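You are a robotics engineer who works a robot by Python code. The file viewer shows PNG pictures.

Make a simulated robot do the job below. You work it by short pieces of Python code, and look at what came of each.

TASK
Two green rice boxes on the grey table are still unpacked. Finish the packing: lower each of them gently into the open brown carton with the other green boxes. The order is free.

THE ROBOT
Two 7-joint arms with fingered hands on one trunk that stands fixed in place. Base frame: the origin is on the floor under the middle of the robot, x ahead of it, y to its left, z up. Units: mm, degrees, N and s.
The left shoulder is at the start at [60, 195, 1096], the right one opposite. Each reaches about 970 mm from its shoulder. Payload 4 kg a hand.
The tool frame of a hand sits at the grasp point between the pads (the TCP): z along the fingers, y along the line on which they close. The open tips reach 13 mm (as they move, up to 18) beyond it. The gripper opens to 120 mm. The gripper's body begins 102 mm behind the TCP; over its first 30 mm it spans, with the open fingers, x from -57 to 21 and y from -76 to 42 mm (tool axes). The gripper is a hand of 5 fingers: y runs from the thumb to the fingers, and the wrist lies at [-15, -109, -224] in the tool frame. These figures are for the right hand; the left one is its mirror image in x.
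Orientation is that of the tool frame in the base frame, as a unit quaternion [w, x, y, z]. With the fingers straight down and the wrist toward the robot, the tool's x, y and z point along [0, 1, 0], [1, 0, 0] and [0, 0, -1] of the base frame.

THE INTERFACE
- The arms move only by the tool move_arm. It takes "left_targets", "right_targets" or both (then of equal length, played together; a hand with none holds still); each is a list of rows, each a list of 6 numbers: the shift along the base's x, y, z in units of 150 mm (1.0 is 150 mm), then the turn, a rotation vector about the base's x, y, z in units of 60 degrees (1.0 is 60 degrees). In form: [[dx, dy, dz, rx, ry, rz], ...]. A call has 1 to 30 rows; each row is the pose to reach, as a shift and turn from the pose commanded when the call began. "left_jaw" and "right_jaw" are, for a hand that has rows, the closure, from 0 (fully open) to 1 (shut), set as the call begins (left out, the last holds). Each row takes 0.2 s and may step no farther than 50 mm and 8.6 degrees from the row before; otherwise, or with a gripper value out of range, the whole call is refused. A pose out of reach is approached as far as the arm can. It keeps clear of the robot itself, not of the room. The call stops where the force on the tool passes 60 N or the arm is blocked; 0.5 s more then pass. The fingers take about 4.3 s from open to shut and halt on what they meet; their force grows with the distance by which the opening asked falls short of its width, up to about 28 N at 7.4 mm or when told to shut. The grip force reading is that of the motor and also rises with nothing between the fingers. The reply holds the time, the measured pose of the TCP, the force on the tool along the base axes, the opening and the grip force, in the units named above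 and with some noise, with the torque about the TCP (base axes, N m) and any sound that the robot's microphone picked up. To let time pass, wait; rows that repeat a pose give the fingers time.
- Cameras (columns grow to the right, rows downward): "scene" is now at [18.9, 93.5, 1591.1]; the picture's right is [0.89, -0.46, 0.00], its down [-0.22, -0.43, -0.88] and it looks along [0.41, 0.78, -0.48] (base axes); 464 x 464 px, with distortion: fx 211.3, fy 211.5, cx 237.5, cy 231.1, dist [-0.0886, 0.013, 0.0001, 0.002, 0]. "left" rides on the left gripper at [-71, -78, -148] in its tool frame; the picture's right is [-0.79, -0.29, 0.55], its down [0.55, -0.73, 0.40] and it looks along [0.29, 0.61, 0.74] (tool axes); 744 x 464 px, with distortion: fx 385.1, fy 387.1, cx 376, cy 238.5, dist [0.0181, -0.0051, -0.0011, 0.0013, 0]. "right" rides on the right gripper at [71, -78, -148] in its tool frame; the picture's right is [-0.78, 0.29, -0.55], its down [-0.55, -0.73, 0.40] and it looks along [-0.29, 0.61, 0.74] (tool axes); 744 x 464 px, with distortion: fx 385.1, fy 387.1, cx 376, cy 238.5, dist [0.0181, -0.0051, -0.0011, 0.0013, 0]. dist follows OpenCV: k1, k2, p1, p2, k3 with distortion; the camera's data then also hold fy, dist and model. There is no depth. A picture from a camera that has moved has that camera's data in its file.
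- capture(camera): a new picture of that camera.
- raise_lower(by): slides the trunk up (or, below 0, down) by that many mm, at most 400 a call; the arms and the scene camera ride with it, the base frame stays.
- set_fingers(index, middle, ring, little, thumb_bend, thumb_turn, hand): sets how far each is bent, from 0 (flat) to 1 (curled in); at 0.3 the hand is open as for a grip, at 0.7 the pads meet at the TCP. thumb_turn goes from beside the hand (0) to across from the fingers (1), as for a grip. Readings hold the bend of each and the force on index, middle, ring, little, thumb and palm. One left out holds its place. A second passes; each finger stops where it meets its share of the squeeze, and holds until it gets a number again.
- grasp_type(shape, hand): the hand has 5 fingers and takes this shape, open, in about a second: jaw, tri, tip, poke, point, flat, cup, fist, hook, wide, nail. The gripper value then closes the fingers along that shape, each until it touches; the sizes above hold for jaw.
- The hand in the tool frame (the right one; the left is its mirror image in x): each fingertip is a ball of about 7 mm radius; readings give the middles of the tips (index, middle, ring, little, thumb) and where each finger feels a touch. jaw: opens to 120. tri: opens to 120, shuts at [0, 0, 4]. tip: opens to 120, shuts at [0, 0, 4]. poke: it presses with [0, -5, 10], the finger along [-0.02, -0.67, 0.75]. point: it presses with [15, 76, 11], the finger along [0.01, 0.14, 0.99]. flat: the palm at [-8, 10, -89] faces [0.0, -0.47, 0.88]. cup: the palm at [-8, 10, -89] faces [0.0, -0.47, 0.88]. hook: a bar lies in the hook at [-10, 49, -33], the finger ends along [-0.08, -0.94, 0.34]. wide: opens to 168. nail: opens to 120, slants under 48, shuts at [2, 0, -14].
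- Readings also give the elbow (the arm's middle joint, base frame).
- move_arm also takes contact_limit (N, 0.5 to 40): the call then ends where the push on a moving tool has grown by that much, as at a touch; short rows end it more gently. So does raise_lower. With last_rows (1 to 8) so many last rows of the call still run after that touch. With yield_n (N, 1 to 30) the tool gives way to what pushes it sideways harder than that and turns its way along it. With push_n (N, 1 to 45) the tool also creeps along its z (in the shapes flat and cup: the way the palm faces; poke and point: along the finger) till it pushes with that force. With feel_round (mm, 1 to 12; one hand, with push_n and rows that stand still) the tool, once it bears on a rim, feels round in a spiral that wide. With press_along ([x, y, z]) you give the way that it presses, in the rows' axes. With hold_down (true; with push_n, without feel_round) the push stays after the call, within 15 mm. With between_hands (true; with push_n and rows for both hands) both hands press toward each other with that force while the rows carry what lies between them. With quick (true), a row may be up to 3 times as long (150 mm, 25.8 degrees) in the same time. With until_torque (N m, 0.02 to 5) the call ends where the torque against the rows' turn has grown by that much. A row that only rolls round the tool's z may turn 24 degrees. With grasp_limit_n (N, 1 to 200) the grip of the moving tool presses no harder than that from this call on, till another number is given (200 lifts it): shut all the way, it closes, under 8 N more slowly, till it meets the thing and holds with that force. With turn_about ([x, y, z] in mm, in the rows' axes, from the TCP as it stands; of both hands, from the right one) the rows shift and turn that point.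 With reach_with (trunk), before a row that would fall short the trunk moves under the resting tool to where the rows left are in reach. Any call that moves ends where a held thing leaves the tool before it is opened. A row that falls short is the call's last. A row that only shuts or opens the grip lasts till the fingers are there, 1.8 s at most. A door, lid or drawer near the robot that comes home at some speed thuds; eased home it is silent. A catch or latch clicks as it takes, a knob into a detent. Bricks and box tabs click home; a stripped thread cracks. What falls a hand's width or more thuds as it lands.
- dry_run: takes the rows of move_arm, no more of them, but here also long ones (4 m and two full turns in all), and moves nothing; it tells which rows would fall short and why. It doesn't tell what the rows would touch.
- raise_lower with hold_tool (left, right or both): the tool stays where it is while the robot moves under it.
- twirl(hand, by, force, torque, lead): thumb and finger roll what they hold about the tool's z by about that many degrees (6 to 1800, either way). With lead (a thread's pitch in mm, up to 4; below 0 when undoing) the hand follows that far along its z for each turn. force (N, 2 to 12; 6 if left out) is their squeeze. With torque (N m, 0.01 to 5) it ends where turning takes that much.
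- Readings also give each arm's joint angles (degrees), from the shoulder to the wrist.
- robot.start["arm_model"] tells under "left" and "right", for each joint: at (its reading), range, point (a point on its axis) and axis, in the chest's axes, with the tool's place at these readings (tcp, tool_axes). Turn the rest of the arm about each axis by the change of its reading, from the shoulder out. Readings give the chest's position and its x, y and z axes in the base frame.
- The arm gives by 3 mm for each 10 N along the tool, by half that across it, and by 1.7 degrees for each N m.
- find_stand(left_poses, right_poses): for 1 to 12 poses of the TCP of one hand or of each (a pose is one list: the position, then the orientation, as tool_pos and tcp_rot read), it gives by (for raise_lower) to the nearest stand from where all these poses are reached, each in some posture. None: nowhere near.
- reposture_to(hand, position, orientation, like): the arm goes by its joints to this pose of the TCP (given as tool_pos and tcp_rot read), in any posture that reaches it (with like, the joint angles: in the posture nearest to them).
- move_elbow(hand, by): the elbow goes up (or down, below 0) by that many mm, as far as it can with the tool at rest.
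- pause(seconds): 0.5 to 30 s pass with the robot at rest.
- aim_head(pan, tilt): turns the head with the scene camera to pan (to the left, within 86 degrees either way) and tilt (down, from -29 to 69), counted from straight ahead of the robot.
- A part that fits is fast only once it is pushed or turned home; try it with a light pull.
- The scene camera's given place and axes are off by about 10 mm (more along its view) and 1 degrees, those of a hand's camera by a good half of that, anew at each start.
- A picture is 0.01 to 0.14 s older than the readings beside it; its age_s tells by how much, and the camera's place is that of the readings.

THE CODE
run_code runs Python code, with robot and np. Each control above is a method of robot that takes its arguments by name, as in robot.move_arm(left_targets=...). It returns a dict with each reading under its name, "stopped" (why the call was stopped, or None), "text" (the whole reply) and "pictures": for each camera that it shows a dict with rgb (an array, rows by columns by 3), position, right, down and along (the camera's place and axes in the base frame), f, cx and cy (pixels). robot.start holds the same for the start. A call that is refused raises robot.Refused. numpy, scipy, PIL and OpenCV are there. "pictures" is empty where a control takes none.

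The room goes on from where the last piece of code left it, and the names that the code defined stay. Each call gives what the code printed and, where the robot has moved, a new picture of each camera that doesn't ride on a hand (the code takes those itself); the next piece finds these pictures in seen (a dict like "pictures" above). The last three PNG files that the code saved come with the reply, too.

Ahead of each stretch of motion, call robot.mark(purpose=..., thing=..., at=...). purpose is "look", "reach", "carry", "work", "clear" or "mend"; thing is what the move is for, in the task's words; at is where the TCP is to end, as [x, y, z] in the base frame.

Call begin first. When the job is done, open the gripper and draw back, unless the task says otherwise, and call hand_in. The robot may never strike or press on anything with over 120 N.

Request:
begin()

```text
The code runs in /workdir/runs/start0.
time: 0.0
left_tool_pos: [293.0, 392.0, 1407.6]
left_tcp_rot: [0.0, 0.706, 0.708, 0.0]
left_ft_force: [0.0, -0.4, -0.6]
left_ft_torque: [0.02, 0.03, -0.02]
left_finger_gap: 119.7
left_grasp_force: 0.2
left_shape: jaw
left_bend: [0.3, 0.3, 0.3, 0.3, 0.3, 0.97]
left_finger forces: [0.1, 0.0, 0.0, 0.1, 0.0, 0.0]
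left_fingertips: [[-6.1, 67.2, 5.0], [11.3, 66.2, 5.2], [27.9, 68.0, 0.5], [43.3, 68.6, -17.8], [0.8, -68.0, 2.5]]
left_joint angles: [7.9, -29.4, 9.5, 84.5, -12.5, 86.8, -8.3]
left_elbow: [-78.7, 281.3, 1410.1]
right_tool_pos: [412.4, 15.5, 1428.0]
right_tcp_rot: [0.001, 0.707, 0.707, -0.001]
right_ft_force: [-0.1, -0.6, -0.3]
right_ft_torque: [-0.02, 0.01, 0.0]
right_finger_gap: 119.6
right_grasp_force: 0.2
right_shape: jaw
right_bend: [0.3, 0.3, 0.3, 0.3, 0.3, 0.97]
right_finger forces: [0.1, 0.0, 0.0, 0.0, 0.0, 0.0]
right_fingertips: [[6.2, 67.3, 4.9], [-10.4, 66.6, 4.8], [-28.3, 67.9, 0.1], [-42.9, 69.3, -17.6], [-0.3, -67.0, 1.5]]
right_joint angles: [-42.6, 9.9, 24.5, 75.9, -45.6, 94.3, 56.0]
right_elbow: [118.2, -241.5, 1441.6]
trunk travel left (down, up): [-518.0, 72.0]
chest position: [0.7, 0.6, 1099.1]
chest axes: [[1.0, 0.0004, -0.0003], [-0.0004, 1.0, -0.0007], [0.0003, 0.0007, 1.0]]
head pan, tilt: [62.3, 28.7]
at 0 s; pictures: scene
```

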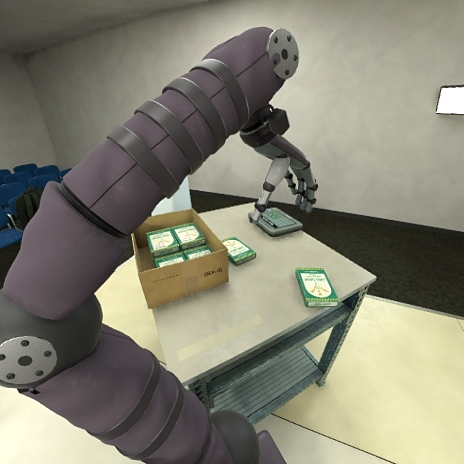

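```python
from PIL import Image
import cv2, json
print(robot.start.keys())
print(robot.start['text'])
print(robot.start['arm_model'])
def cap(c, name=None, scale=2):
    r = robot.capture(camera=c)
    p = r['pictures'][c]
    im = Image.fromarray(p['rgb'])
    im = im.resize((im.width*scale, im.height*scale), Image.LANCZOS)
    im.save(name or f'{c}.png')
    return p
s0=cap('scene',scale=3)
l0=cap('left')
r0=cap('right')
print({k:v for k,v in s0.items() if k!='rgb'})
print({k:v for k,v in l0.items() if k!='rgb'})
```

```text
dict_keys(['stopped', 'text', 'time', 'left_tool_pos', 'left_tcp_rot', 'left_ft_force', 'left_ft_torque', 'left_finger_gap', 'left_grasp_force', 'left_shape', 'left_bend', 'left_finger forces', 'left_fingertips', 'left_joint angles', 'left_elbow', 'right_tool_pos', 'right_tcp_rot', 'right_ft_force', 'right_ft_torque', 'right_finger_gap', 'right_grasp_force', 'right_shape', 'right_bend', 'right_finger forces', 'right_fingertips', 'right_joint angles', 'right_elbow', 'trunk travel left (down, up)', 'chest position', 'chest axes', 'head pan, tilt', 'pictures', 'arm_model'])
time: 0.0
left_tool_pos: [293.0, 392.0, 1407.6]
left_tcp_rot: [0.0, 0.706, 0.708, 0.0]
left_ft_force: [0.0, -0.4, -0.6]
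left_ft_torque: [0.02, 0.03, -0.02]
left_finger_gap: 119.7
left_grasp_force: 0.2
left_shape: jaw
left_bend: [0.3, 0.3, 0.3, 0.3, 0.3, 0.97]
left_finger forces: [0.1, 0.0, 0.0, 0.1, 0.0, 0.0]
left_fingertips: [[-6.1, 67.2, 5.0], [11.3, 66.2, 5.2], [27.9, 68.0, 0.5], [43.3, 68.6, -17.8], [0.8, -68.0, 2.5]]
left_joint angles: [7.9, -29.4, 9.5, 84.5, -12.5, 86.8, -8.3]
left_elbow: [-78.7, 281.3, 1410.1]
right_tool_pos: [412.4, 15.5, 1428.0]
right_tcp_rot: [0.001, 0.707, 0.707, -0.001]
right_ft_force: [-0.1, -0.6, -0.3]
right_ft_torque: [-0.02, 0.01, 0.0]
right_finger_gap: 119.6
right_grasp_force: 0.2
right_shape: jaw
right_bend: [0.3, 0.3, 0.3, 0.3, 0.3, 0.97]
right_finger forces: [0.1, 0.0, 0.0, 0.0, 0.0, 0.0]
right_fingertips: [[6.2, 67.3, 4.9], [-10.4, 66.6, 4.8], [-28.3, 67.9, 0.1], [-42.9, 69.3, -17.6], [-0.3, -67.0, 1.5]]
right_joint angles: [-42.6, 9.9, 24.5, 75.9, -45.6, 94.3, 56.0]
right_elbow: [118.2, -241.5, 1441.6]
trunk travel left (down, up): [-518.0, 72.0]
chest position: [0.7, 0.6, 1099.1]
chest axes: [[1.0, 0.0004, -0.0003], [-0.0004, 1.0, -0.0007], [0.0003, 0.0007, 1.0]]
head pan, tilt: [62.3, 28.7]
{'left': {'at': [7.86, -29.43, 9.49, 84.5, -12.55, 86.76, -8.33], 'range': [[-129.0, 129.0], [-84.0, 118.0], [-147.0, 147.0], [2.0, 147.0], [-164.0, 164.0], [-115.0, 115.0], [-172.0, 172.0]], 'point': [[59.7, 137.0, -159.7], [59.6, 193.8, -3.6], [8.2, 218.7, 85.4], [-79.0, 281.2, 310.6], [-7.3, 306.0, 402.6], [183.0, 405.0, 529.2], [225.2, 405.1, 473.3]], 'axis': [[-0.0003, 0.3422, 0.9396], [-0.1366, 0.9308, -0.339], [0.487, -0.235, -0.8412], [0.0074, 0.9642, -0.265], [-0.8227, -0.1447, -0.5497], [-0.1162, 0.9894, -0.0866], [-0.602, -0.0009, 0.7985]], 'slides': [False, False, False, False, False, False, False], 'tcp': [291.7, 390.2, 305.6], 'tool_axes': [[-0.0006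, 1.0, 0.0007], [1.0, 0.0006, 0.0003], [0.0003, 0.0007, -1.0]]}, 'right': {'at': [-42.57, 9.9, 24.47, 75.93, -45.61, 94.32, 56.04], 'range': [[-129.0, 129.0], [-84.0, 118.0], [-147.0, 147.0], [2.0, 147.0], [-164.0, 164.0], [-115.0, 115.0], [-172.0, 172.0]], 'point': [[59.7, -138.3, -159.9], [59.6, -195.4, -3.8], [73.0, -219.7, 98.2], [118.5, -241.9, 342.4], [164.8, -165.0, 421.0], [303.9, -2.4, 548.6], [346.0, -2.4, 492.7]], 'axis': [[0.0003, 0.3436, -0.9391], [-0.6766, 0.6916, 0.2528], [0.1264, -0.2292, 0.9652], [-0.9163, 0.3458, 0.2021], [0.3994, 0.8268, 0.396], [-0.6626, 0.5589, -0.4987], [0.6018, 0.0008, -0.7986]], 'slides': [False, False, False, False, False, False, False], 'tcp': [412.5, 12.8, 325.0], 'tool_axes': [[-0.0002, 1.0, 0.0009], [1.0, 0.0002, 0.0], [0.0, 0.0009, -1.0]]}}
{'position': array([  18.9,   93.5, 1591.1]), 'right': array([ 8.857e-01, -4.643e-01,  1.000e-04]), 'down': array([-0.2232, -0.426 , -0.8768]), 'along': array([ 0.4071,  0.7765, -0.4809]), 'f': 211.3, 'cx': 237.5, 'cy': 231.1, 'fy': 211.5, 'dist': array([-0.0886,  0.013 ,  0.0001,  0.002 ,  0.    ]), 'model': 'radial', 'age_s': 0.11}
{'position': array([ 215.1,  323.2, 1555.5]), 'right': array([-0.2915, -0.7856, -0.5458]), 'down': array([-0.7356,  0.5489, -0.3971]), 'along': array([ 0.6115,  0.2858, -0.7378]), 'f': 385.1, 'cx': 376.0, 'cy': 238.5, 'fy': 387.1, 'dist': array([ 0.0181, -0.0051, -0.0011,  0.0013,  0.    ]), 'model': 'radial', 'age_s': 0.117}
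at 0 s; pictures: scene.png, left.png, right.png
```

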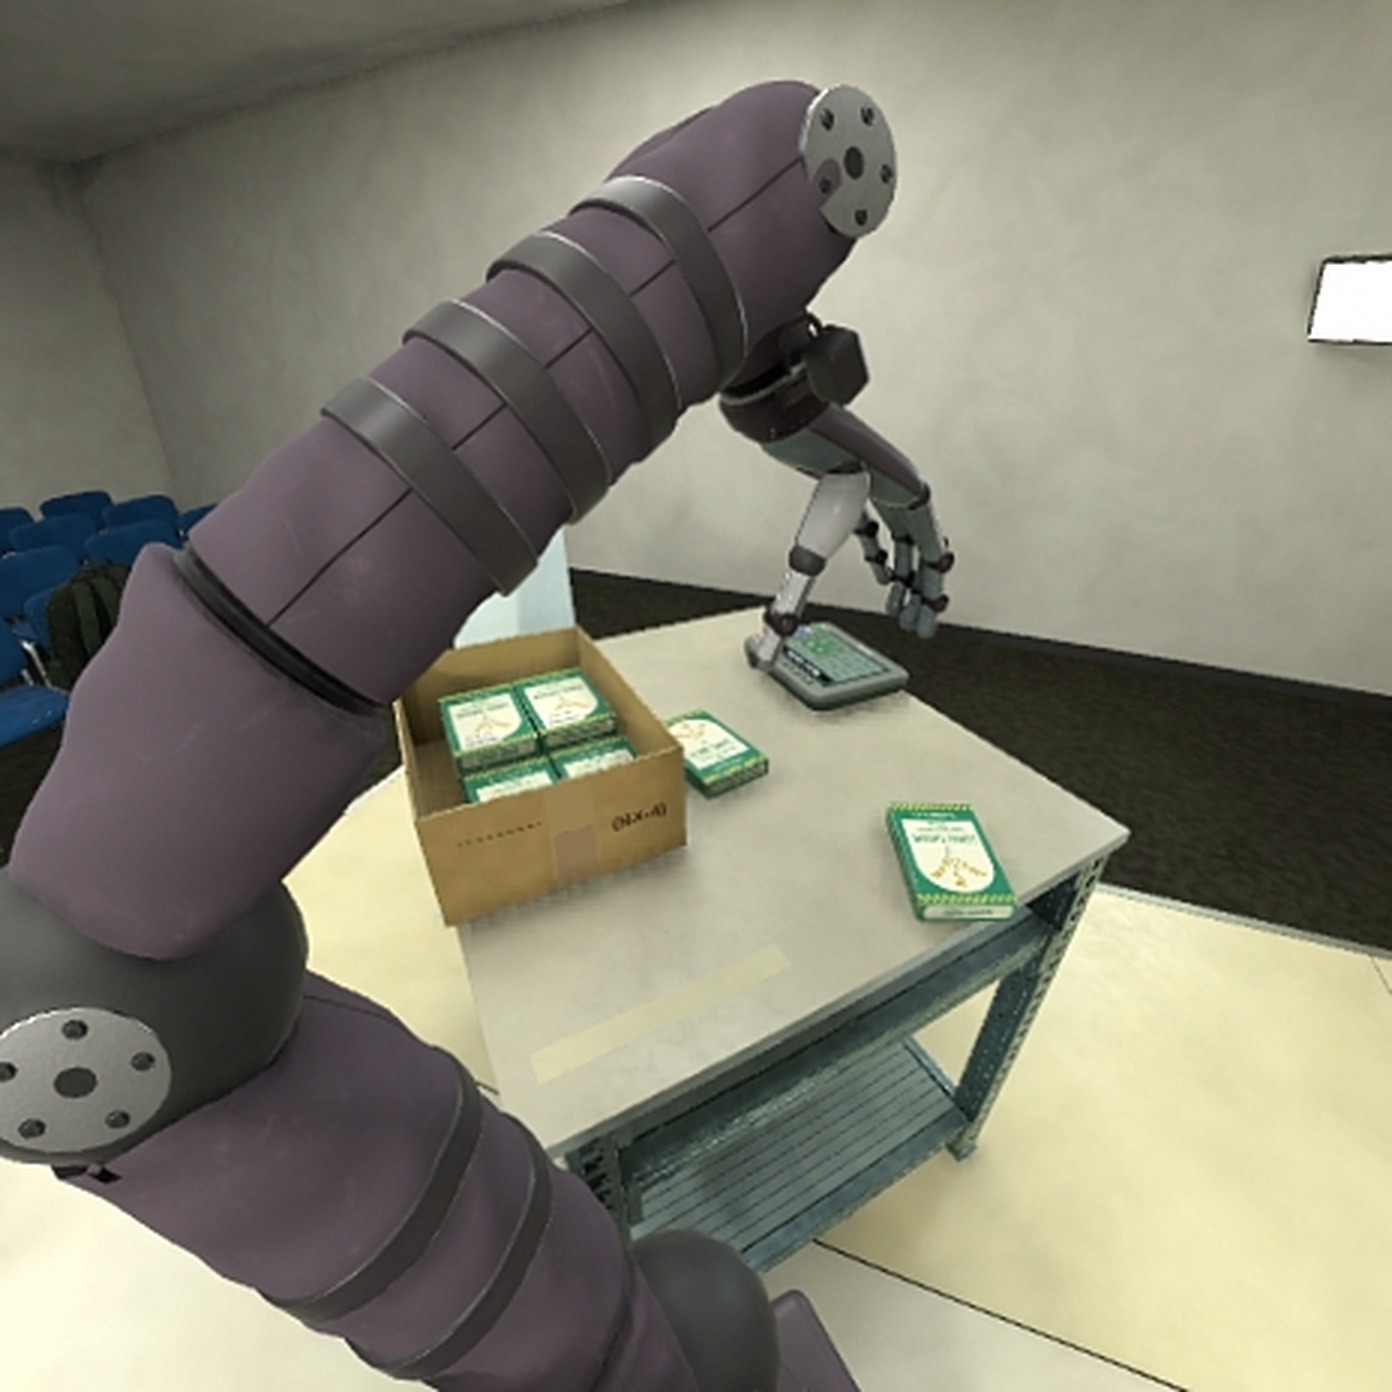

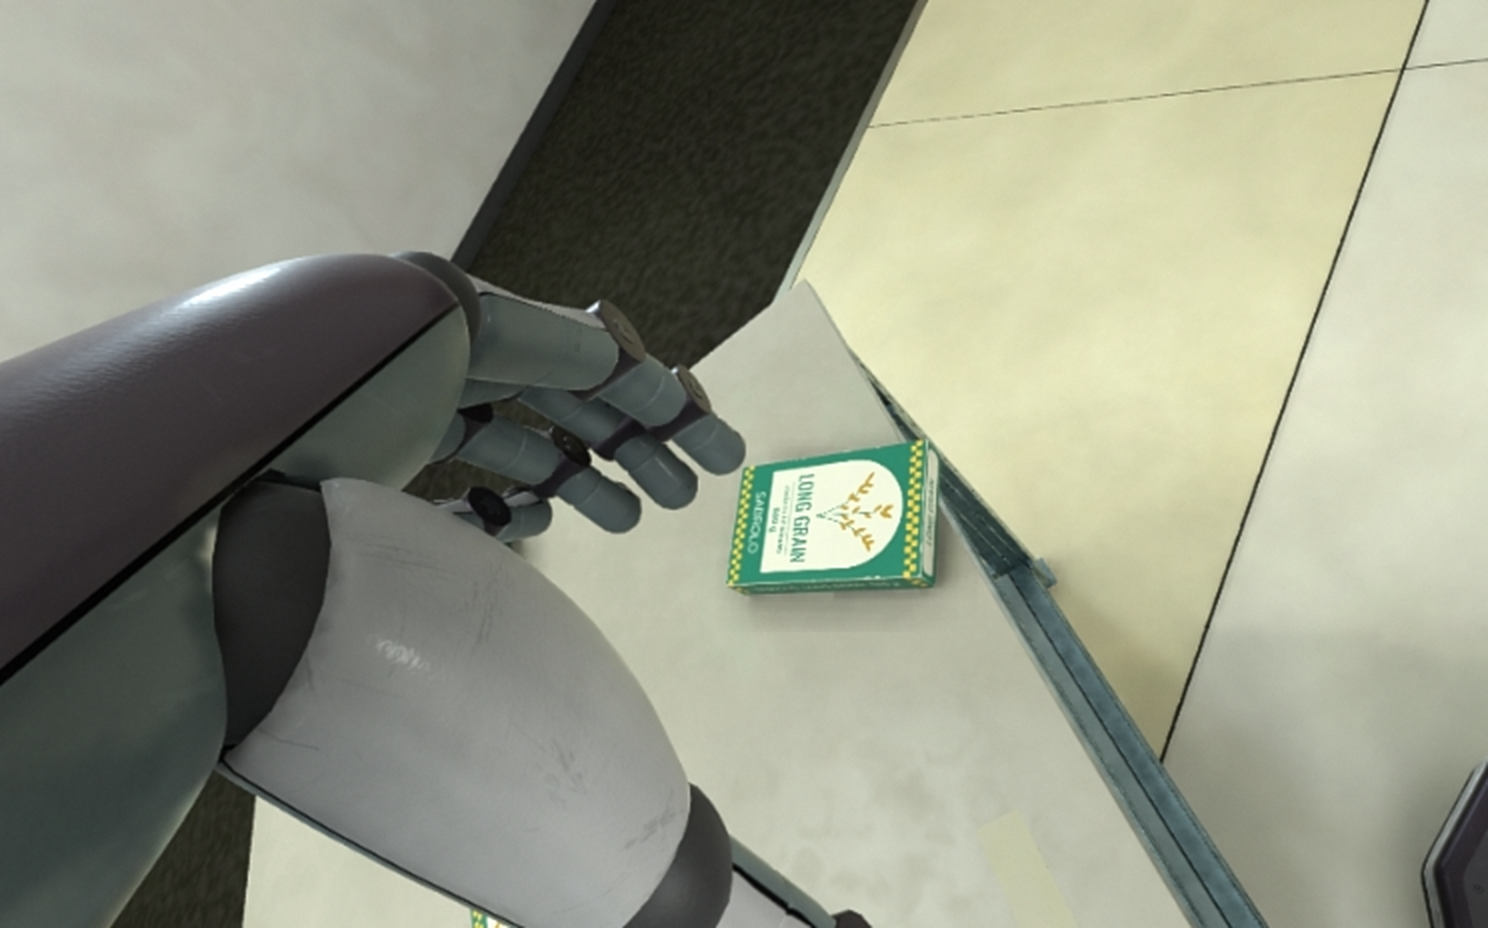

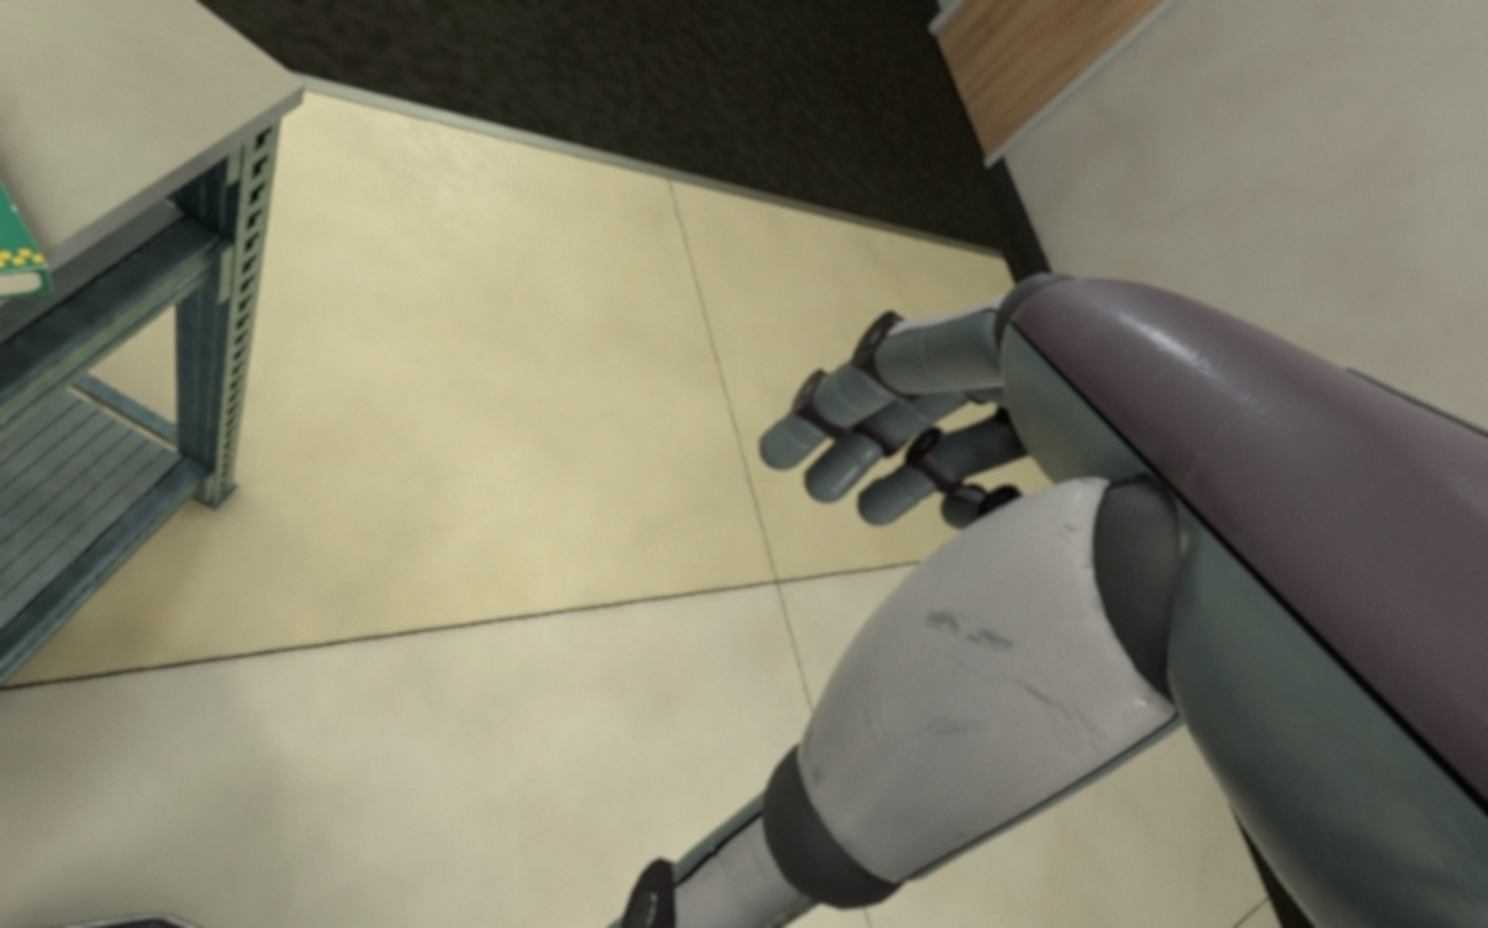

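```python
from scipy.spatial.transform import Rotation as Rot
from PIL import ImageDraw
def Kd(p):
    return np.array([[p['f'],0,p['cx']],[0,p.get('fy',p['f']),p['cy']],[0,0,1.]]), np.array(p['dist'],float)
def Rc(p):
    return np.array([p['right'],p['down'],p['along']],float).T
def ray(p,u,v):
    K,d=Kd(p)
    x=cv2.undistortPointsIter(np.array([[[u,v]]],float),K,d,None,None,(cv2.TERM_CRITERIA_COUNT|cv2.TERM_CRITERIA_EPS,100,1e-9))[0,0]
    w=Rc(p)@np.array([x[0],x[1],1.]); return np.array(p['position'],float), w/np.linalg.norm(w)
def onz(p,u,v,z):
    o,w=ray(p,u,v); return o+w*(z-o[2])/w[2]
def proj(p,X):
    K,d=Kd(p); X=np.atleast_2d(X).astype(float)
    c=(X-p['position'])@np.linalg.inv(Rc(p)).T
    return cv2.projectPoints(c,np.zeros(3),np.zeros(3),K,d)[0][:,0]
def tri(*obs):
    A=np.zeros((3,3));b=np.zeros(3);rs=[]
    for p,u,v in obs:
        o,w=ray(p,u,v);M=np.eye(3)-np.outer(w,w);A+=M;b+=M@o;rs.append((o,M))
    X=np.linalg.solve(A,b)
    return X,[round(float(np.linalg.norm(M@(X-o))),1) for o,M in rs]
def zoom(p,box,name,s=8,pts=None,grid=10,lines=None):
    x0,y0,x1,y1=box
    im=Image.fromarray(p['rgb']).crop(box).resize(((x1-x0)*s,(y1-y0)*s),Image.BICUBIC)
    d=ImageDraw.Draw(im)
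    for x in range((x0//grid+1)*grid,x1,grid):
        d.line([((x-x0+.5)*s,0),((x-x0+.5)*s,8)],fill='red'); d.text(((x-x0+.5)*s+2,8),str(x),fill='red')
    for y in range((y0//grid+1)*grid,y1,grid):
        d.line([(0,(y-y0+.5)*s),(8,(y-y0+.5)*s)],fill='red'); d.text((10,(y-y0+.5)*s-4),str(y),fill='red')
    T=lambda q:((q[0]-x0+.5)*s,(q[1]-y0+.5)*s)
    if pts is not None:
        for q in pts:
            x,y=T(q); d.ellipse([x-3,y-3,x+3,y+3],outline='magenta')
    if lines is not None:
        for L in lines:
            d.line([T(q) for q in L],fill='magenta')
    im.save(name)
np.set_printoptions(precision=1,suppress=True)
zoom(s0,(120,195,270,315),'a.png',s=9)
zoom(s0,(280,250,390,320),'b.png',s=10)
zoom(l0,(340,130,500,310),'c.png',s=6)
print(tri((s0,376.5,277),(l0,403,140),(r0,151,44)))
```

```text
(array([902. , 409.2, 967.2]), [16.5, 8.2, 12.5])
at 0 s; pictures: a.png, b.png, c.png
```

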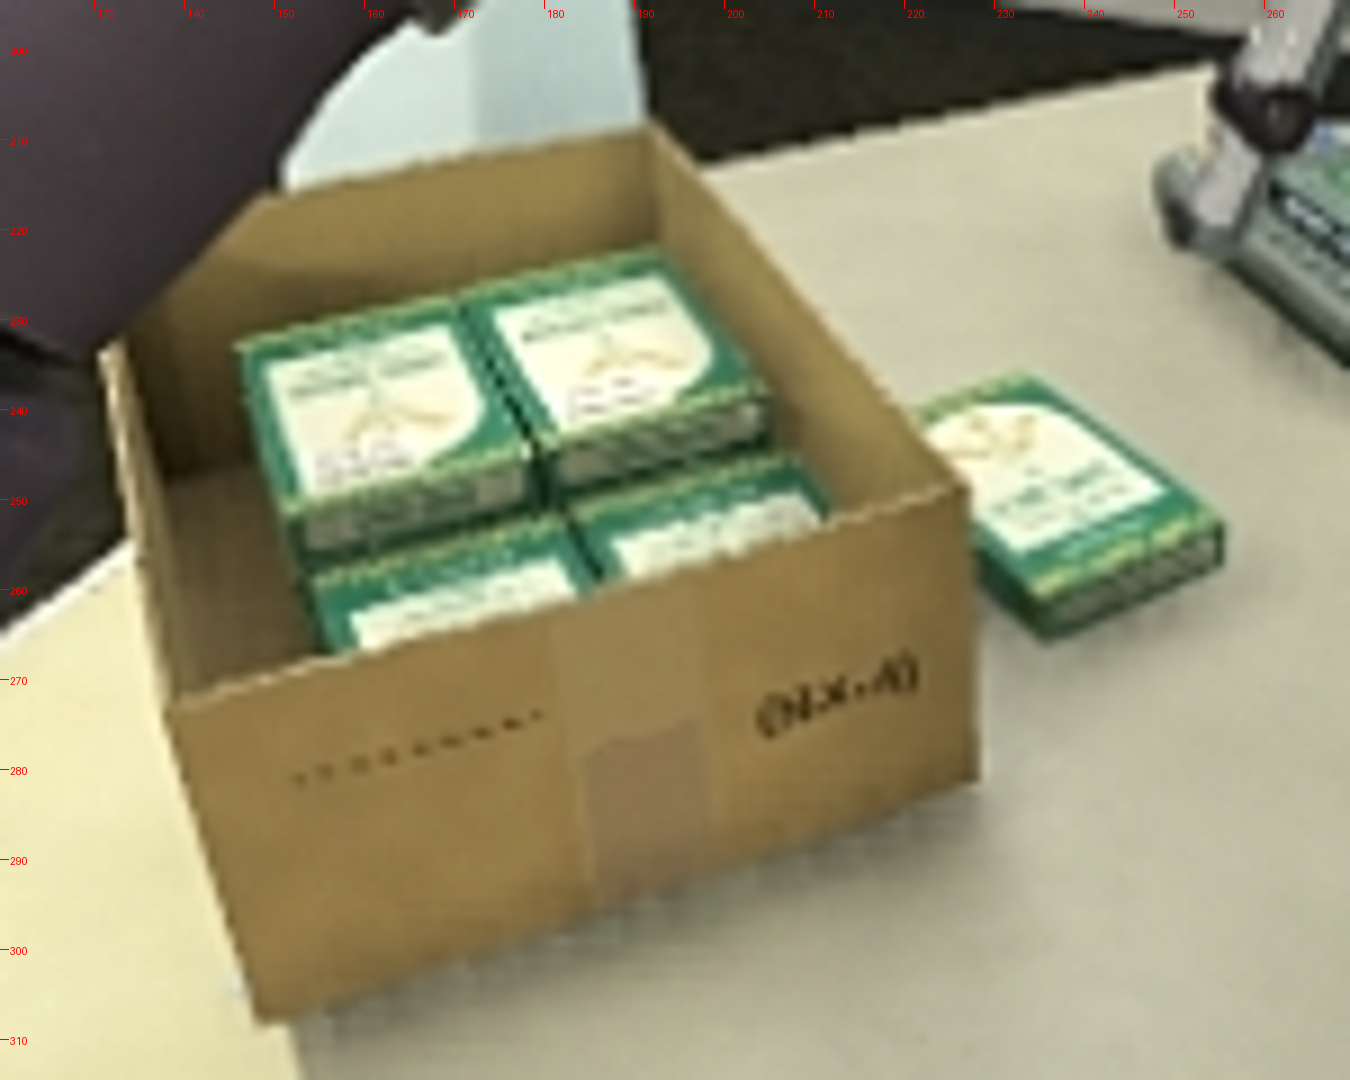

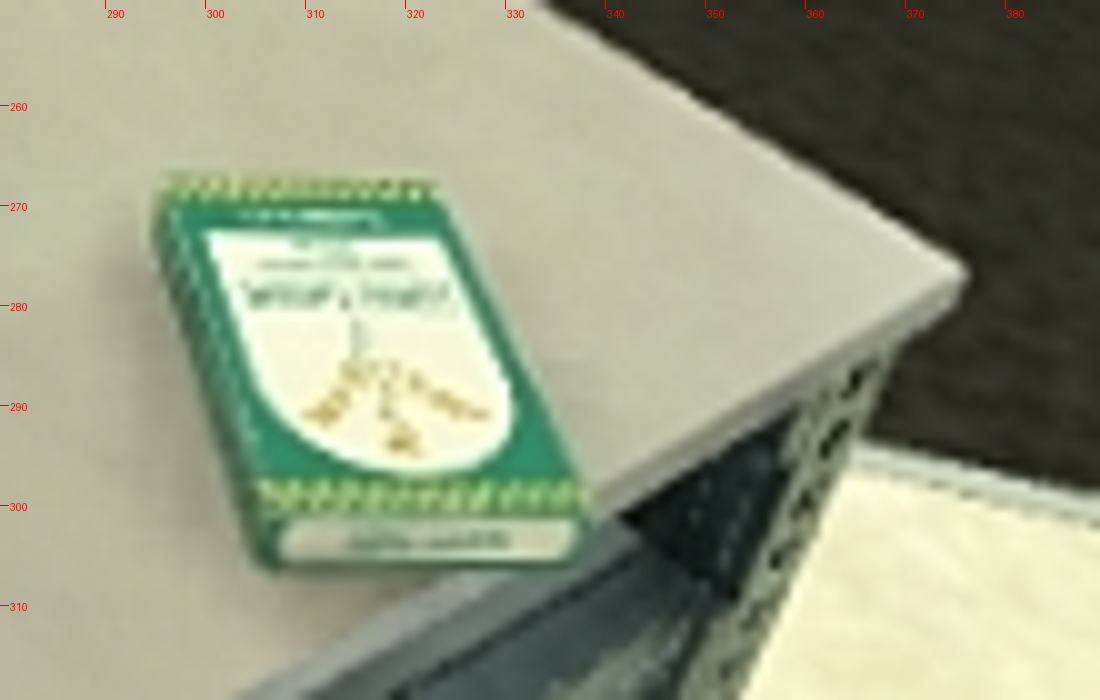

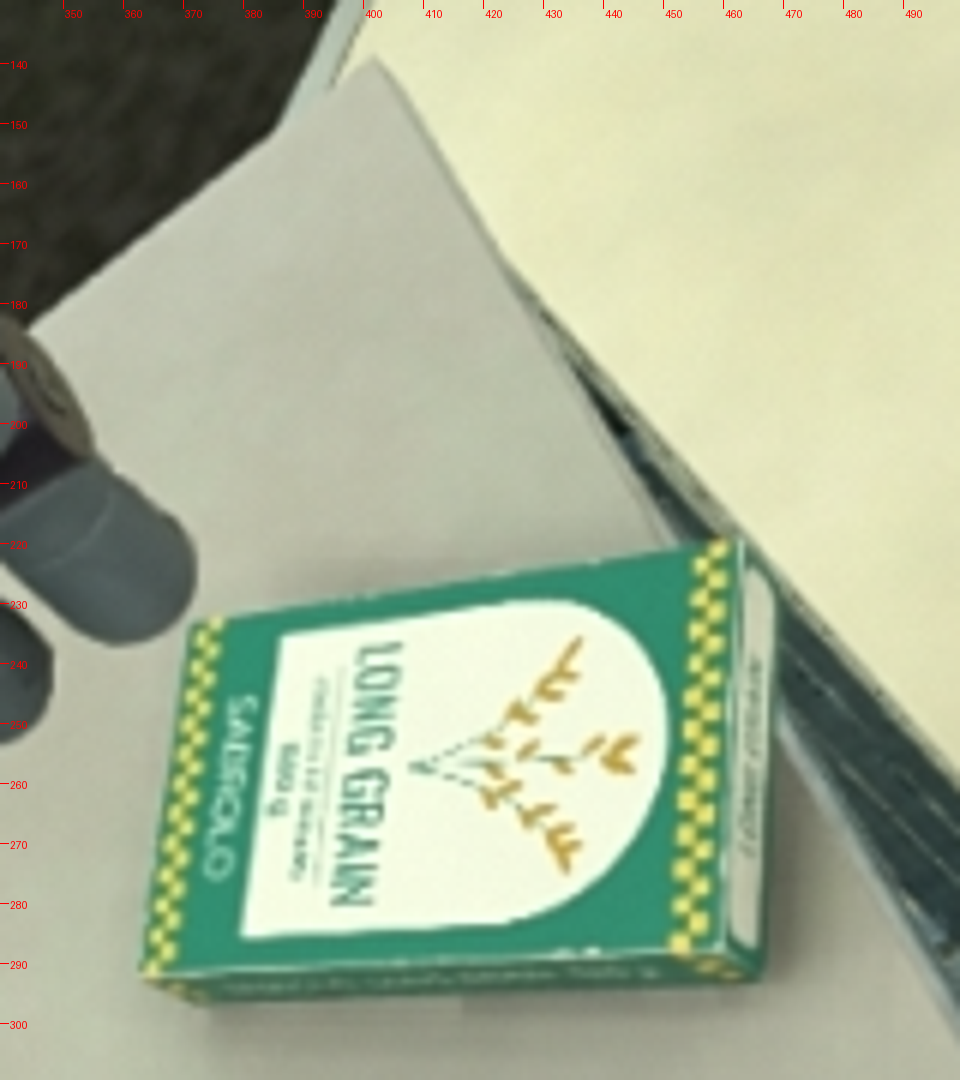

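```python
sA=[(296.2,267),(323,267.7),(339,300.3),(306.3,300.5)]
lA=[(363,291.7),(371.5,233),(462.5,218.7),(460,287.5)]
for a,b in zip(sA,lA): print(tri((s0,*a),(l0,*b)))
zoom(r0,(0,20,180,170),'c.png',s=6)
print(tri((l0,*lA[2]),(r0,23,131.5)))
print(tri((l0,402,139),(r0,151,44)))
print(tri((s0,376.3,276.5),(r0,151,44)))
print(tri((s0,376.3,276.5),(l0,402,139)))
for z in (950,1000,1030):
    P=np.array([onz(l0,*q,z) for q in lA]);print(z,P,[np.linalg.norm(P[i]-P[(i+1)%4]).round(1) for i in range(4)])
    P=np.array([onz(s0,*q,z) for q in sA]);print(z,P,[np.linalg.norm(P[i]-P[(i+1)%4]).round(1) for i in range(4)])
# floor
for p,q in ((l0,(701.5,34.5)),(r0,(388.5,291))): print(onz(p,*q,0))
print(onz(s0,963/3,1160/3,0),onz(r0,108,253.5,0),onz(l0,525,293,0))
```

```text
(array([ 542.5,  573.5, 1061. ]), [5.3, 5.3])
(array([ 638.6,  521.6, 1058.1]), [4.6, 4.6])
(array([ 562.4,  374.8, 1048.4]), [4.8, 4.8])
(array([ 465.3,  429.6, 1046.2]), [5.8, 5.8])
(array([614.2, 380.7, 991. ]), [6.0, 6.0])
(array([925.3, 407.9, 947.2]), [3.0, 3.0])
(array([948.8, 433.2, 931.6]), [13.5, 13.5])
(array([ 822.9,  396.3, 1028.4]), [2.7, 2.7])
950 [[622.1 626.6 950. ]
 [736.8 562.8 950. ]
 [635.9 382.1 950. ]
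 [518.9 446.2 950. ]] [np.float64(131.3), np.float64(207.0), np.float64(133.4), np.float64(207.9)]
950 [[645.6 676.4 950. ]
 [757.5 609.4 950. ]
 [654.3 427.3 950. ]
 [537.4 491.7 950. ]] [np.float64(130.4), np.float64(209.3), np.float64(133.5), np.float64(214.1)]
1000 [[ 588.5  601.5 1000. ]
 [ 693.7  543.  1000. ]
 [ 601.1  377.2 1000. ]
 [ 493.8  436.  1000. ]] [np.float64(120.4), np.float64(189.9), np.float64(122.4), np.float64(190.7)]
1000 [[ 596.8  630.9 1000. ]
 [ 699.9  569.2 1000. ]
 [ 604.7  401.3 1000. ]
 [ 496.9  460.6 1000. ]] [np.float64(120.2), np.float64(193.0), np.float64(123.0), np.float64(197.4)]
1030 [[ 568.3  586.5 1030. ]
 [ 667.9  531.1 1030. ]
 [ 580.3  374.3 1030. ]
 [ 478.8  429.9 1030. ]] [np.float64(113.9), np.float64(179.6), np.float64(115.8), np.float64(180.4)]
1030 [[ 567.4  603.7 1030. ]
 [ 665.3  545.1 1030. ]
 [ 575.   385.7 1030. ]
 [ 472.7  442.  1030. ]] [np.float64(114.1), np.float64(183.2), np.float64(116.8), np.float64(187.4)]
[1399.  -704.1   -0. ]
[1400.8 -702.8    0. ]
[841.6 432.9   0. ] [867.2 413.2   0. ] [828.5 416.5   0. ]
at 0 s; pictures: c.png
```

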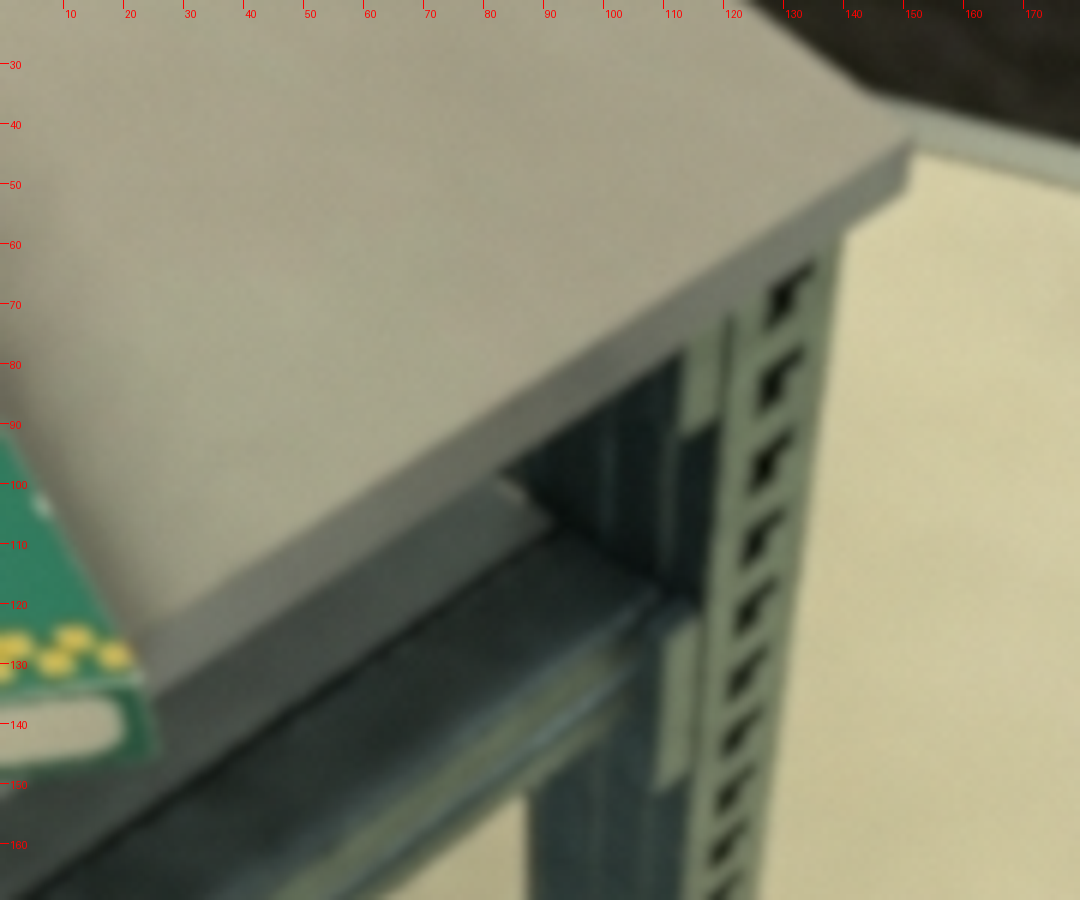

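```python
def tool(st,h='left'):
    q=st[h+'_tcp_rot']; return np.array(st[h+'_tool_pos'],float), Rot.from_quat([q[1],q[2],q[3],q[0]])
st=robot.start
for zt in (950,980):
    print('zt',zt)
    b1=onz(s0,148,308,zt);b2=onz(s0,228.3,281,zt);print(b1,b2,np.linalg.norm(b1-b2))
    for h in (130,150,170):
        print(h,[onz(s0,*q,zt+h) for q in [(138,273),(227,248.5),(191.7,208),(130.5,234)]])
    print('B',[onz(s0,*q,zt+33) for q in [(233.5,235.5),(255.5,252),(235,261)]])
    for h in (66,99):
        print('top',h,[onz(s0,*q,zt+h) for q in [(145.7,233),(169.5,227.3),(178.3,244.7),(151.3,252),(170.5,227),(192,222),(204.7,237.7),(179.5,244.3)]])
    for h in (33,66):
        print('low',h,[onz(s0,*q,zt+h) for q in [(154,258.7),(181.5,251.3),(183,251),(207,244.5)]])
    print('table',[onz(s0,*q,zt) for q in [(152.5,311),(166,367),(376.3,276.5),(190,381),(198,212.7),(254,201.7)]])
def tips(st,h='left'):
    p,R=tool(st,h); return p+R.apply(np.array(st[h+'_fingertips']))
zoom(s0,(235,160,330,240),'a.png',s=10,pts=proj(s0,tips(st)))
zoom(l0,(220,160,460,300),'b.png',s=5,pts=proj(l0,tips(st)))
zoom(r0,(350,160,560,300),'c.png',s=5,pts=proj(r0,tips(st,'right')))
```

```text
zt 950
[-31.6 742.9 950. ] [312.3 741.1 950. ] 343.9177928712537
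130 [array([ -32.8,  802.6, 1080. ]), array([ 337.4,  800. , 1080. ]), array([ 335.7, 1322.4, 1080. ]), array([ -39.7, 1142. , 1080. ])]
150 [array([ -30.8,  774.9, 1100. ]), array([ 324.9,  772.3, 1100. ]), array([ 323.3, 1274.3, 1100. ]), array([ -37.4, 1101. , 1100. ])]
170 [array([ -28.7,  747.1, 1120. ]), array([ 312.4,  744.7, 1120. ]), array([ 310.9, 1226.2, 1120. ]), array([ -35.1, 1060. , 1120. ])]
B [array([ 488.8, 1039.4,  983. ]), array([512.3, 837.8, 983. ]), array([385.7, 818.8, 983. ])]
top 66 [array([  33.7, 1244.2, 1016. ]), array([ 170.9, 1250.3, 1016. ]), array([ 171. , 1034.7, 1016. ]), array([  35.7, 1029.9, 1016. ]), array([ 177. , 1251.4, 1016. ]), array([ 310.9, 1256. , 1016. ]), array([ 315.5, 1038.7, 1016. ]), array([ 177.5, 1035.7, 1016. ])]
top 99 [array([  32.9, 1178.2, 1049. ]), array([ 162.2, 1183.9, 1049. ]), array([ 162.2,  980.7, 1049. ]), array([  34.7,  976.1, 1049. ]), array([ 168. , 1184.9, 1049. ]), array([ 294.2, 1189.3, 1049. ]), array([ 298.5,  984.4, 1049. ]), array([ 168.4,  981.6, 1049. ])]
low 33 [array([  40.3, 1016.6,  983. ]), array([ 179. , 1018.1,  983. ]), array([ 186.6, 1017.3,  983. ]), array([ 318.8, 1019. ,  983. ])]
low 66 [array([  39.2,  966.5, 1016. ]), array([ 170.3,  967.9, 1016. ]), array([ 177.5,  967.1, 1016. ]), array([ 302.6,  968.7, 1016. ])]
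table [array([-17.9, 720.1, 950. ]), array([-16.8, 484.6, 950. ]), array([930.2, 438.6, 950. ]), array([ 35.7, 414.9, 950. ]), array([ 431.5, 1522.2,  950. ]), array([ 925.7, 1522.2,  950. ])]
zt 980
[-29.2 712.5 980. ] [298.6 710.8 980. ] 327.824307009239
130 [array([ -29.8,  761. , 1110. ]), array([ 318.7,  758.5, 1110. ]), array([ 317.1, 1250.2, 1110. ]), array([ -36.3, 1080.5, 1110. ])]
150 [array([ -27.7,  733.2, 1130. ]), array([ 306.2,  730.8, 1130. ]), array([ 304.7, 1202.2, 1130. ]), array([ -34. , 1039.5, 1130. ])]
170 [array([ -25.7,  705.5, 1150. ]), array([ 293.8,  703.2, 1150. ]), array([ 292.3, 1154.1, 1150. ]), array([ -31.7,  998.4, 1150. ])]
B [array([ 465.6,  992.7, 1013. ]), array([ 487.9,  801.1, 1013. ]), array([ 367.6,  783. , 1013. ])]
top 66 [array([  32.9, 1184.2, 1046. ]), array([ 163., 1190., 1046.]), array([ 163. ,  985.6, 1046. ]), array([  34.8,  981. , 1046. ]), array([ 168.8, 1191. , 1046. ]), array([ 295.7, 1195.4, 1046. ]), array([ 300. ,  989.4, 1046. ]), array([ 169.2,  986.5, 1046. ])]
top 99 [array([  32.1, 1118.2, 1079. ]), array([ 154.2, 1123.6, 1079. ]), array([ 154.3,  931.6, 1079. ]), array([  33.8,  927.3, 1079. ]), array([ 159.7, 1124.5, 1079. ]), array([ 278.9, 1128.7, 1079. ]), array([ 283. ,  935.1, 1079. ]), array([ 160.1,  932.5, 1079. ])]
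low 33 [array([  39.3,  971.1, 1013. ]), array([ 171.1,  972.5, 1013. ]), array([ 178.3,  971.7, 1013. ]), array([ 304. ,  973.3, 1013. ])]
low 66 [array([  38.1,  921. , 1046. ]), array([ 162.4,  922.3, 1046. ]), array([ 169.2,  921.6, 1046. ]), array([ 287.8,  923.1, 1046. ])]
table [array([-16.2, 690.8, 980. ]), array([-15.1, 466.3, 980. ]), array([887.6, 422.5, 980. ]), array([ 34.9, 399.9, 980. ]), array([ 412.2, 1455.4,  980. ]), array([ 883.2, 1455.4,  980. ])]
at 0 s; pictures: a.png, b.png, c.png
```

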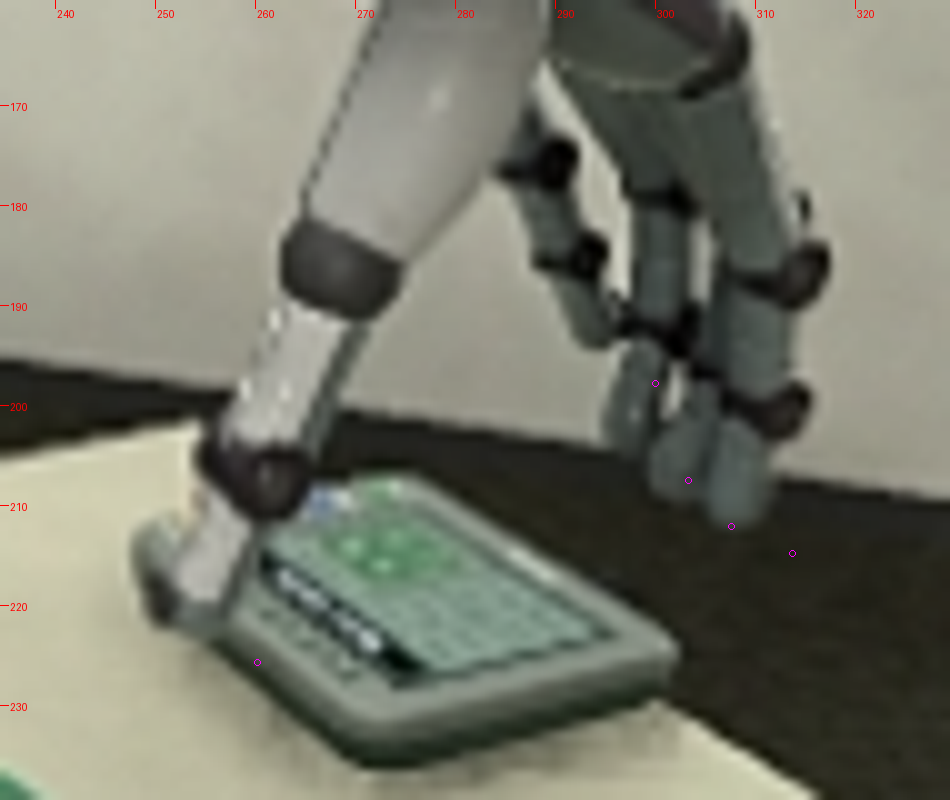

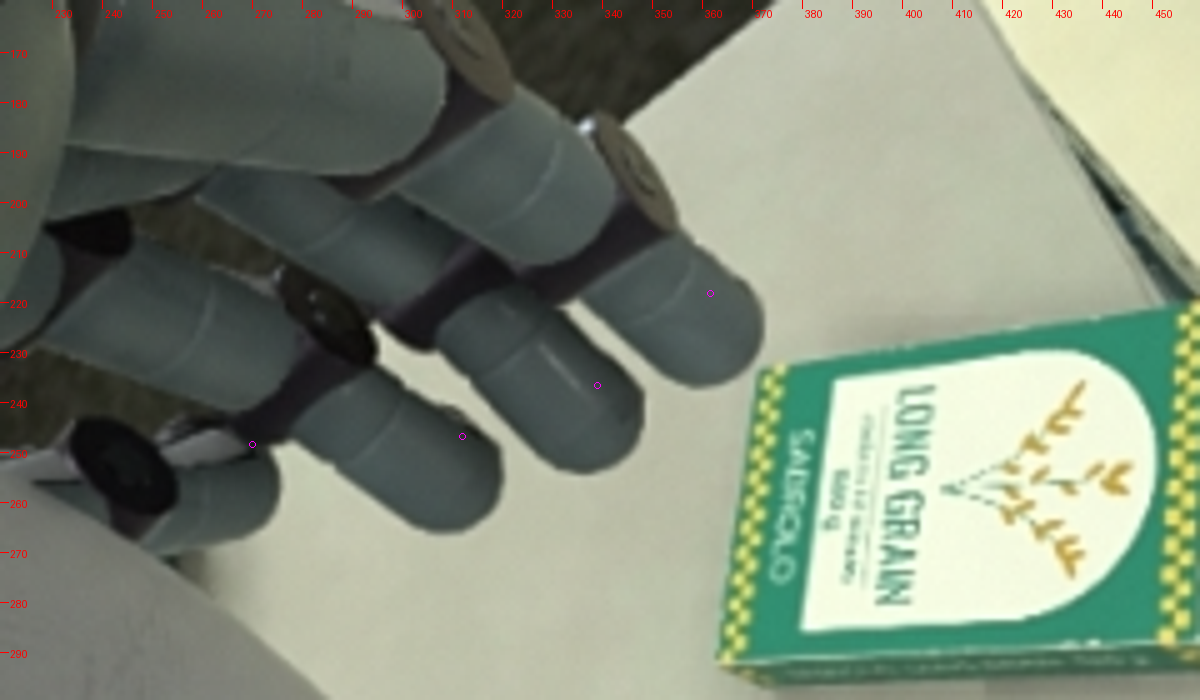

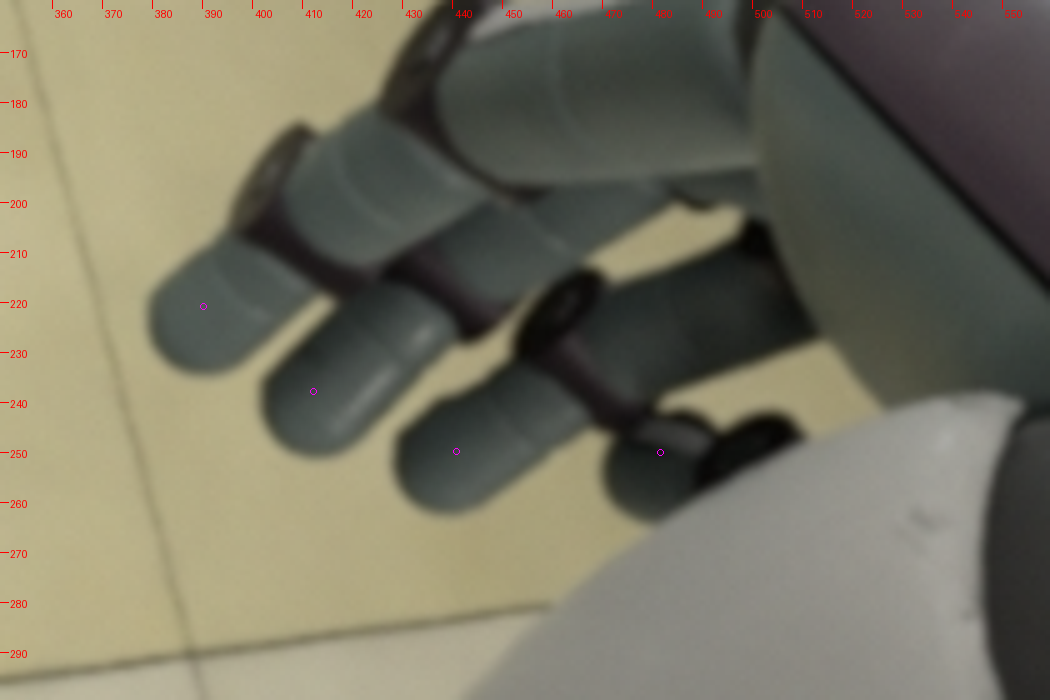

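```python
from scipy.optimize import least_squares
def corr(p,e):
    q=dict(p); R=Rc(p); U,_,Vt=np.linalg.svd(R); R=U@Vt
    q['position']=np.array(p['position'])+R@e[3:]
    R2=R@Rot.from_rotvec(np.radians(e[:3])).as_matrix()
    q['right'],q['down'],q['along']=R2.T
    return q
def boxc(v,n,sx,sy,top=True):
    # sx: across (width), sy: along the length
    x,y,a=v[n]; a=np.radians(a); W,L,H=v['dim']
    return np.array([x+np.cos(a)*sx*W/2-np.sin(a)*sy*L/2,y+np.sin(a)*sx*W/2+np.cos(a)*sy*L/2,v['zt'][0]+(H if top else 0)])
def cart(v,sx,sy,top=True):
    x,y,a=v['C']; a=np.radians(a); W,L,H=v['cdim']
    return np.array([x+np.cos(a)*sx*W/2-np.sin(a)*sy*L/2,y+np.sin(a)*sx*W/2+np.cos(a)*sy*L/2,v['zt'][0]+(H if top else 0)])
V=dict(scene=np.zeros(6),left=np.zeros(6),right=np.zeros(6),zt=np.array([960.]),dim=np.array([120,190,33.]),A=np.array([600,490,-29.]),B=np.array([420,890,8.]),
       C=np.array([140,950,0.]),cdim=np.array([335,470,165.]),tc=np.array([900,410.]),fl=np.array([1400,-700.]))
OBS=[]
def add(cam,p,uv,fn,s=0.7): OBS.append((cam,p,np.array(uv,float),fn,s))
for X,uv in zip(tips(st),[(308.2,208.8),(302.3,206.3),(297.7,202),(294.3,191.7),(254.8,219.5)]): add('scene',s0,uv,lambda v,X=X:X,1.0)
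for X,uv in zip(tips(st),[(360,224.5),(336.3,242),(308.3,254.3),(264,257)]): add('left',l0,uv,lambda v,X=X:X,1.5)
for X,uv in zip(tips(st,'right'),[(391,222.7),(413,239.5),(439.5,251),(481,253)]): add('right',r0,uv,lambda v,X=X:X,1.5)
SG=[(-1,1),(1,1),(1,-1),(-1,-1)]
for g,a,b in zip(SG,sA,lA):
    add('scene',s0,a,lambda v,g=g:boxc(v,'A',*g)); add('left',l0,b,lambda v,g=g:boxc(v,'A',*g))
add('right',r0,(23,132.5),lambda v:boxc(v,'A',1,-1),1); add('right',r0,(26,145),lambda v:boxc(v,'A',1,-1,False),1)
add('left',l0,(372,297),lambda v:boxc(v,'A',-1,1,False),1); add('left',l0,(466.5,293),lambda v:boxc(v,'A',-1,-1,False),1)
add('scene',s0,(305,306.7),lambda v:boxc(v,'A',-1,-1,False)); add('scene',s0,(337.3,306.5),lambda v:boxc(v,'A',1,-1,False))
TC=lambda v:np.array([*v['tc'],v['zt'][0]])
add('scene',s0,(376.5,276.5),TC);add('left',l0,(402,138.5),TC);add('right',r0,(152,41.5),TC,1.5)
FL=lambda v:np.array([*v['fl'],0])
add('left',l0,(701.3,34.3),FL,1);add('right',r0,(387.5,290.3),FL,1)
add('scene',s0,(233.5,235.5),lambda v:boxc(v,'B',1,1));add('scene',s0,(255.5,252),lambda v:boxc(v,'B',1,-1));add('scene',s0,(235,260.7),lambda v:boxc(v,'B',-1,-1))
add('scene',s0,(255.5,257.3),lambda v:boxc(v,'B',1,-1,False));add('scene',s0,(235.5,266),lambda v:boxc(v,'B',-1,-1,False))
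for uv,g in [((148,308.3),(-1,-1,False)),((228.3,281),(1,-1,False)),((138,273),(-1,-1,True)),((227.3,248.5),(1,-1,True)),((191.7,208),(1,1,True))]:
    add('scene',s0,uv,lambda v,g=g:cart(v,*g))
EXTRA=[]
def solve(show=True):
    global V
    keys=list(V); sz=[len(V[k]) for k in keys]; off=np.cumsum([0]+sz)
    un=lambda x:{k:x[off[i]:off[i+1]] for i,k in enumerate(keys)}
    def res(x):
        v=un(x); r=[]; cache={}
        for cam,p,uv,fn,s in OBS:
            if id(p) not in cache: cache[id(p)]=corr(p,v[cam])
            r+=list((proj(cache[id(p)],fn(v))[0]-uv)/s)
        r+=list(v['scene']/[.7,.7,.7,7,7,12])+list(v['left']/[.4,.4,.4,4,4,6])+list(v['right']/[.4,.4,.4,4,4,6])
        for f in EXTRA: r+=list(np.atleast_1d(f(v)))
        return np.array(r)
    o=least_squares(res,np.concatenate([V[k] for k in keys]),x_scale='jac')
    V=un(o.x); sd=un(np.sqrt(np.diag(np.linalg.pinv(o.jac.T@o.jac))))
    if show:
        for k in keys: print(k,V[k].round(2).tolist(),'+-',sd[k].round(1).tolist())
        print('res',o.fun[:2*len(OBS)].reshape(-1,2).round(1).tolist())
solve()
```

```text
scene [-0.46, 0.9, -0.2, 5.16, 9.48, 1.27] +- [0.3, 0.3, 0.3, 2.8, 2.8, 5.8]
left [0.22, -0.17, 0.31, 1.37, -2.86, 7.97] +- [0.2, 0.2, 0.3, 1.2, 1.0, 3.0]
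right [-0.13, -0.02, -0.84, -0.09, -1.1, -1.26] +- [0.3, 0.3, 0.2, 1.3, 1.1, 3.2]
zt [966.56] +- [7.1]
dim [121.2, 190.17, 30.78] +- [1.7, 2.5, 1.6]
A [602.67, 489.6, -29.73] +- [5.2, 3.1, 0.4]
B [432.69, 870.36, 7.09] +- [5.6, 8.2, 1.1]
C [148.84, 916.42, -0.14] +- [5.5, 12.2, 0.7]
cdim [324.5, 443.16, 165.44] +- [5.1, 13.8, 3.7]
tc [905.44, 401.41] +- [9.0, 3.4]
fl [1401.2, -699.6] +- [10.8, 9.8]
res [[-0.1, 0.3], [-0.1, 0.2], [0.2, -0.1], [0.4, 0.6], [-0.5, -0.4], [-0.3, -0.2], [0.1, 0.9], [0.1, -0.2], [0.5, -0.5], [-0.2, -0.4], [-0.5, -0.2], [0.8, 0.4], [0.0, -0.3], [-0.6, 0.5], [-0.3, 0.7], [-0.0, 0.0], [0.3, -0.0], [0.4, 0.4], [0.4, 0.2], [0.6, -0.1], [-0.9, -0.4], [0.2, -0.0], [-0.1, 0.8], [-0.0, -0.1], [0.2, -0.1], [0.3, -0.7], [-0.2, -0.2], [-0.2, 0.2], [0.1, -0.3], [-0.3, -0.2], [0.1, 0.1], [-0.0, -0.2], [-0.1, 0.1], [0.4, 0.0], [0.3, -0.0], [-0.1, -0.2], [-0.5, 0.1], [0.6, -0.1], [-0.6, -0.1], [-0.4, 0.6], [0.1, -0.3], [0.4, -0.3]]
at 0 s; pictures: none, as the robot has not moved
```

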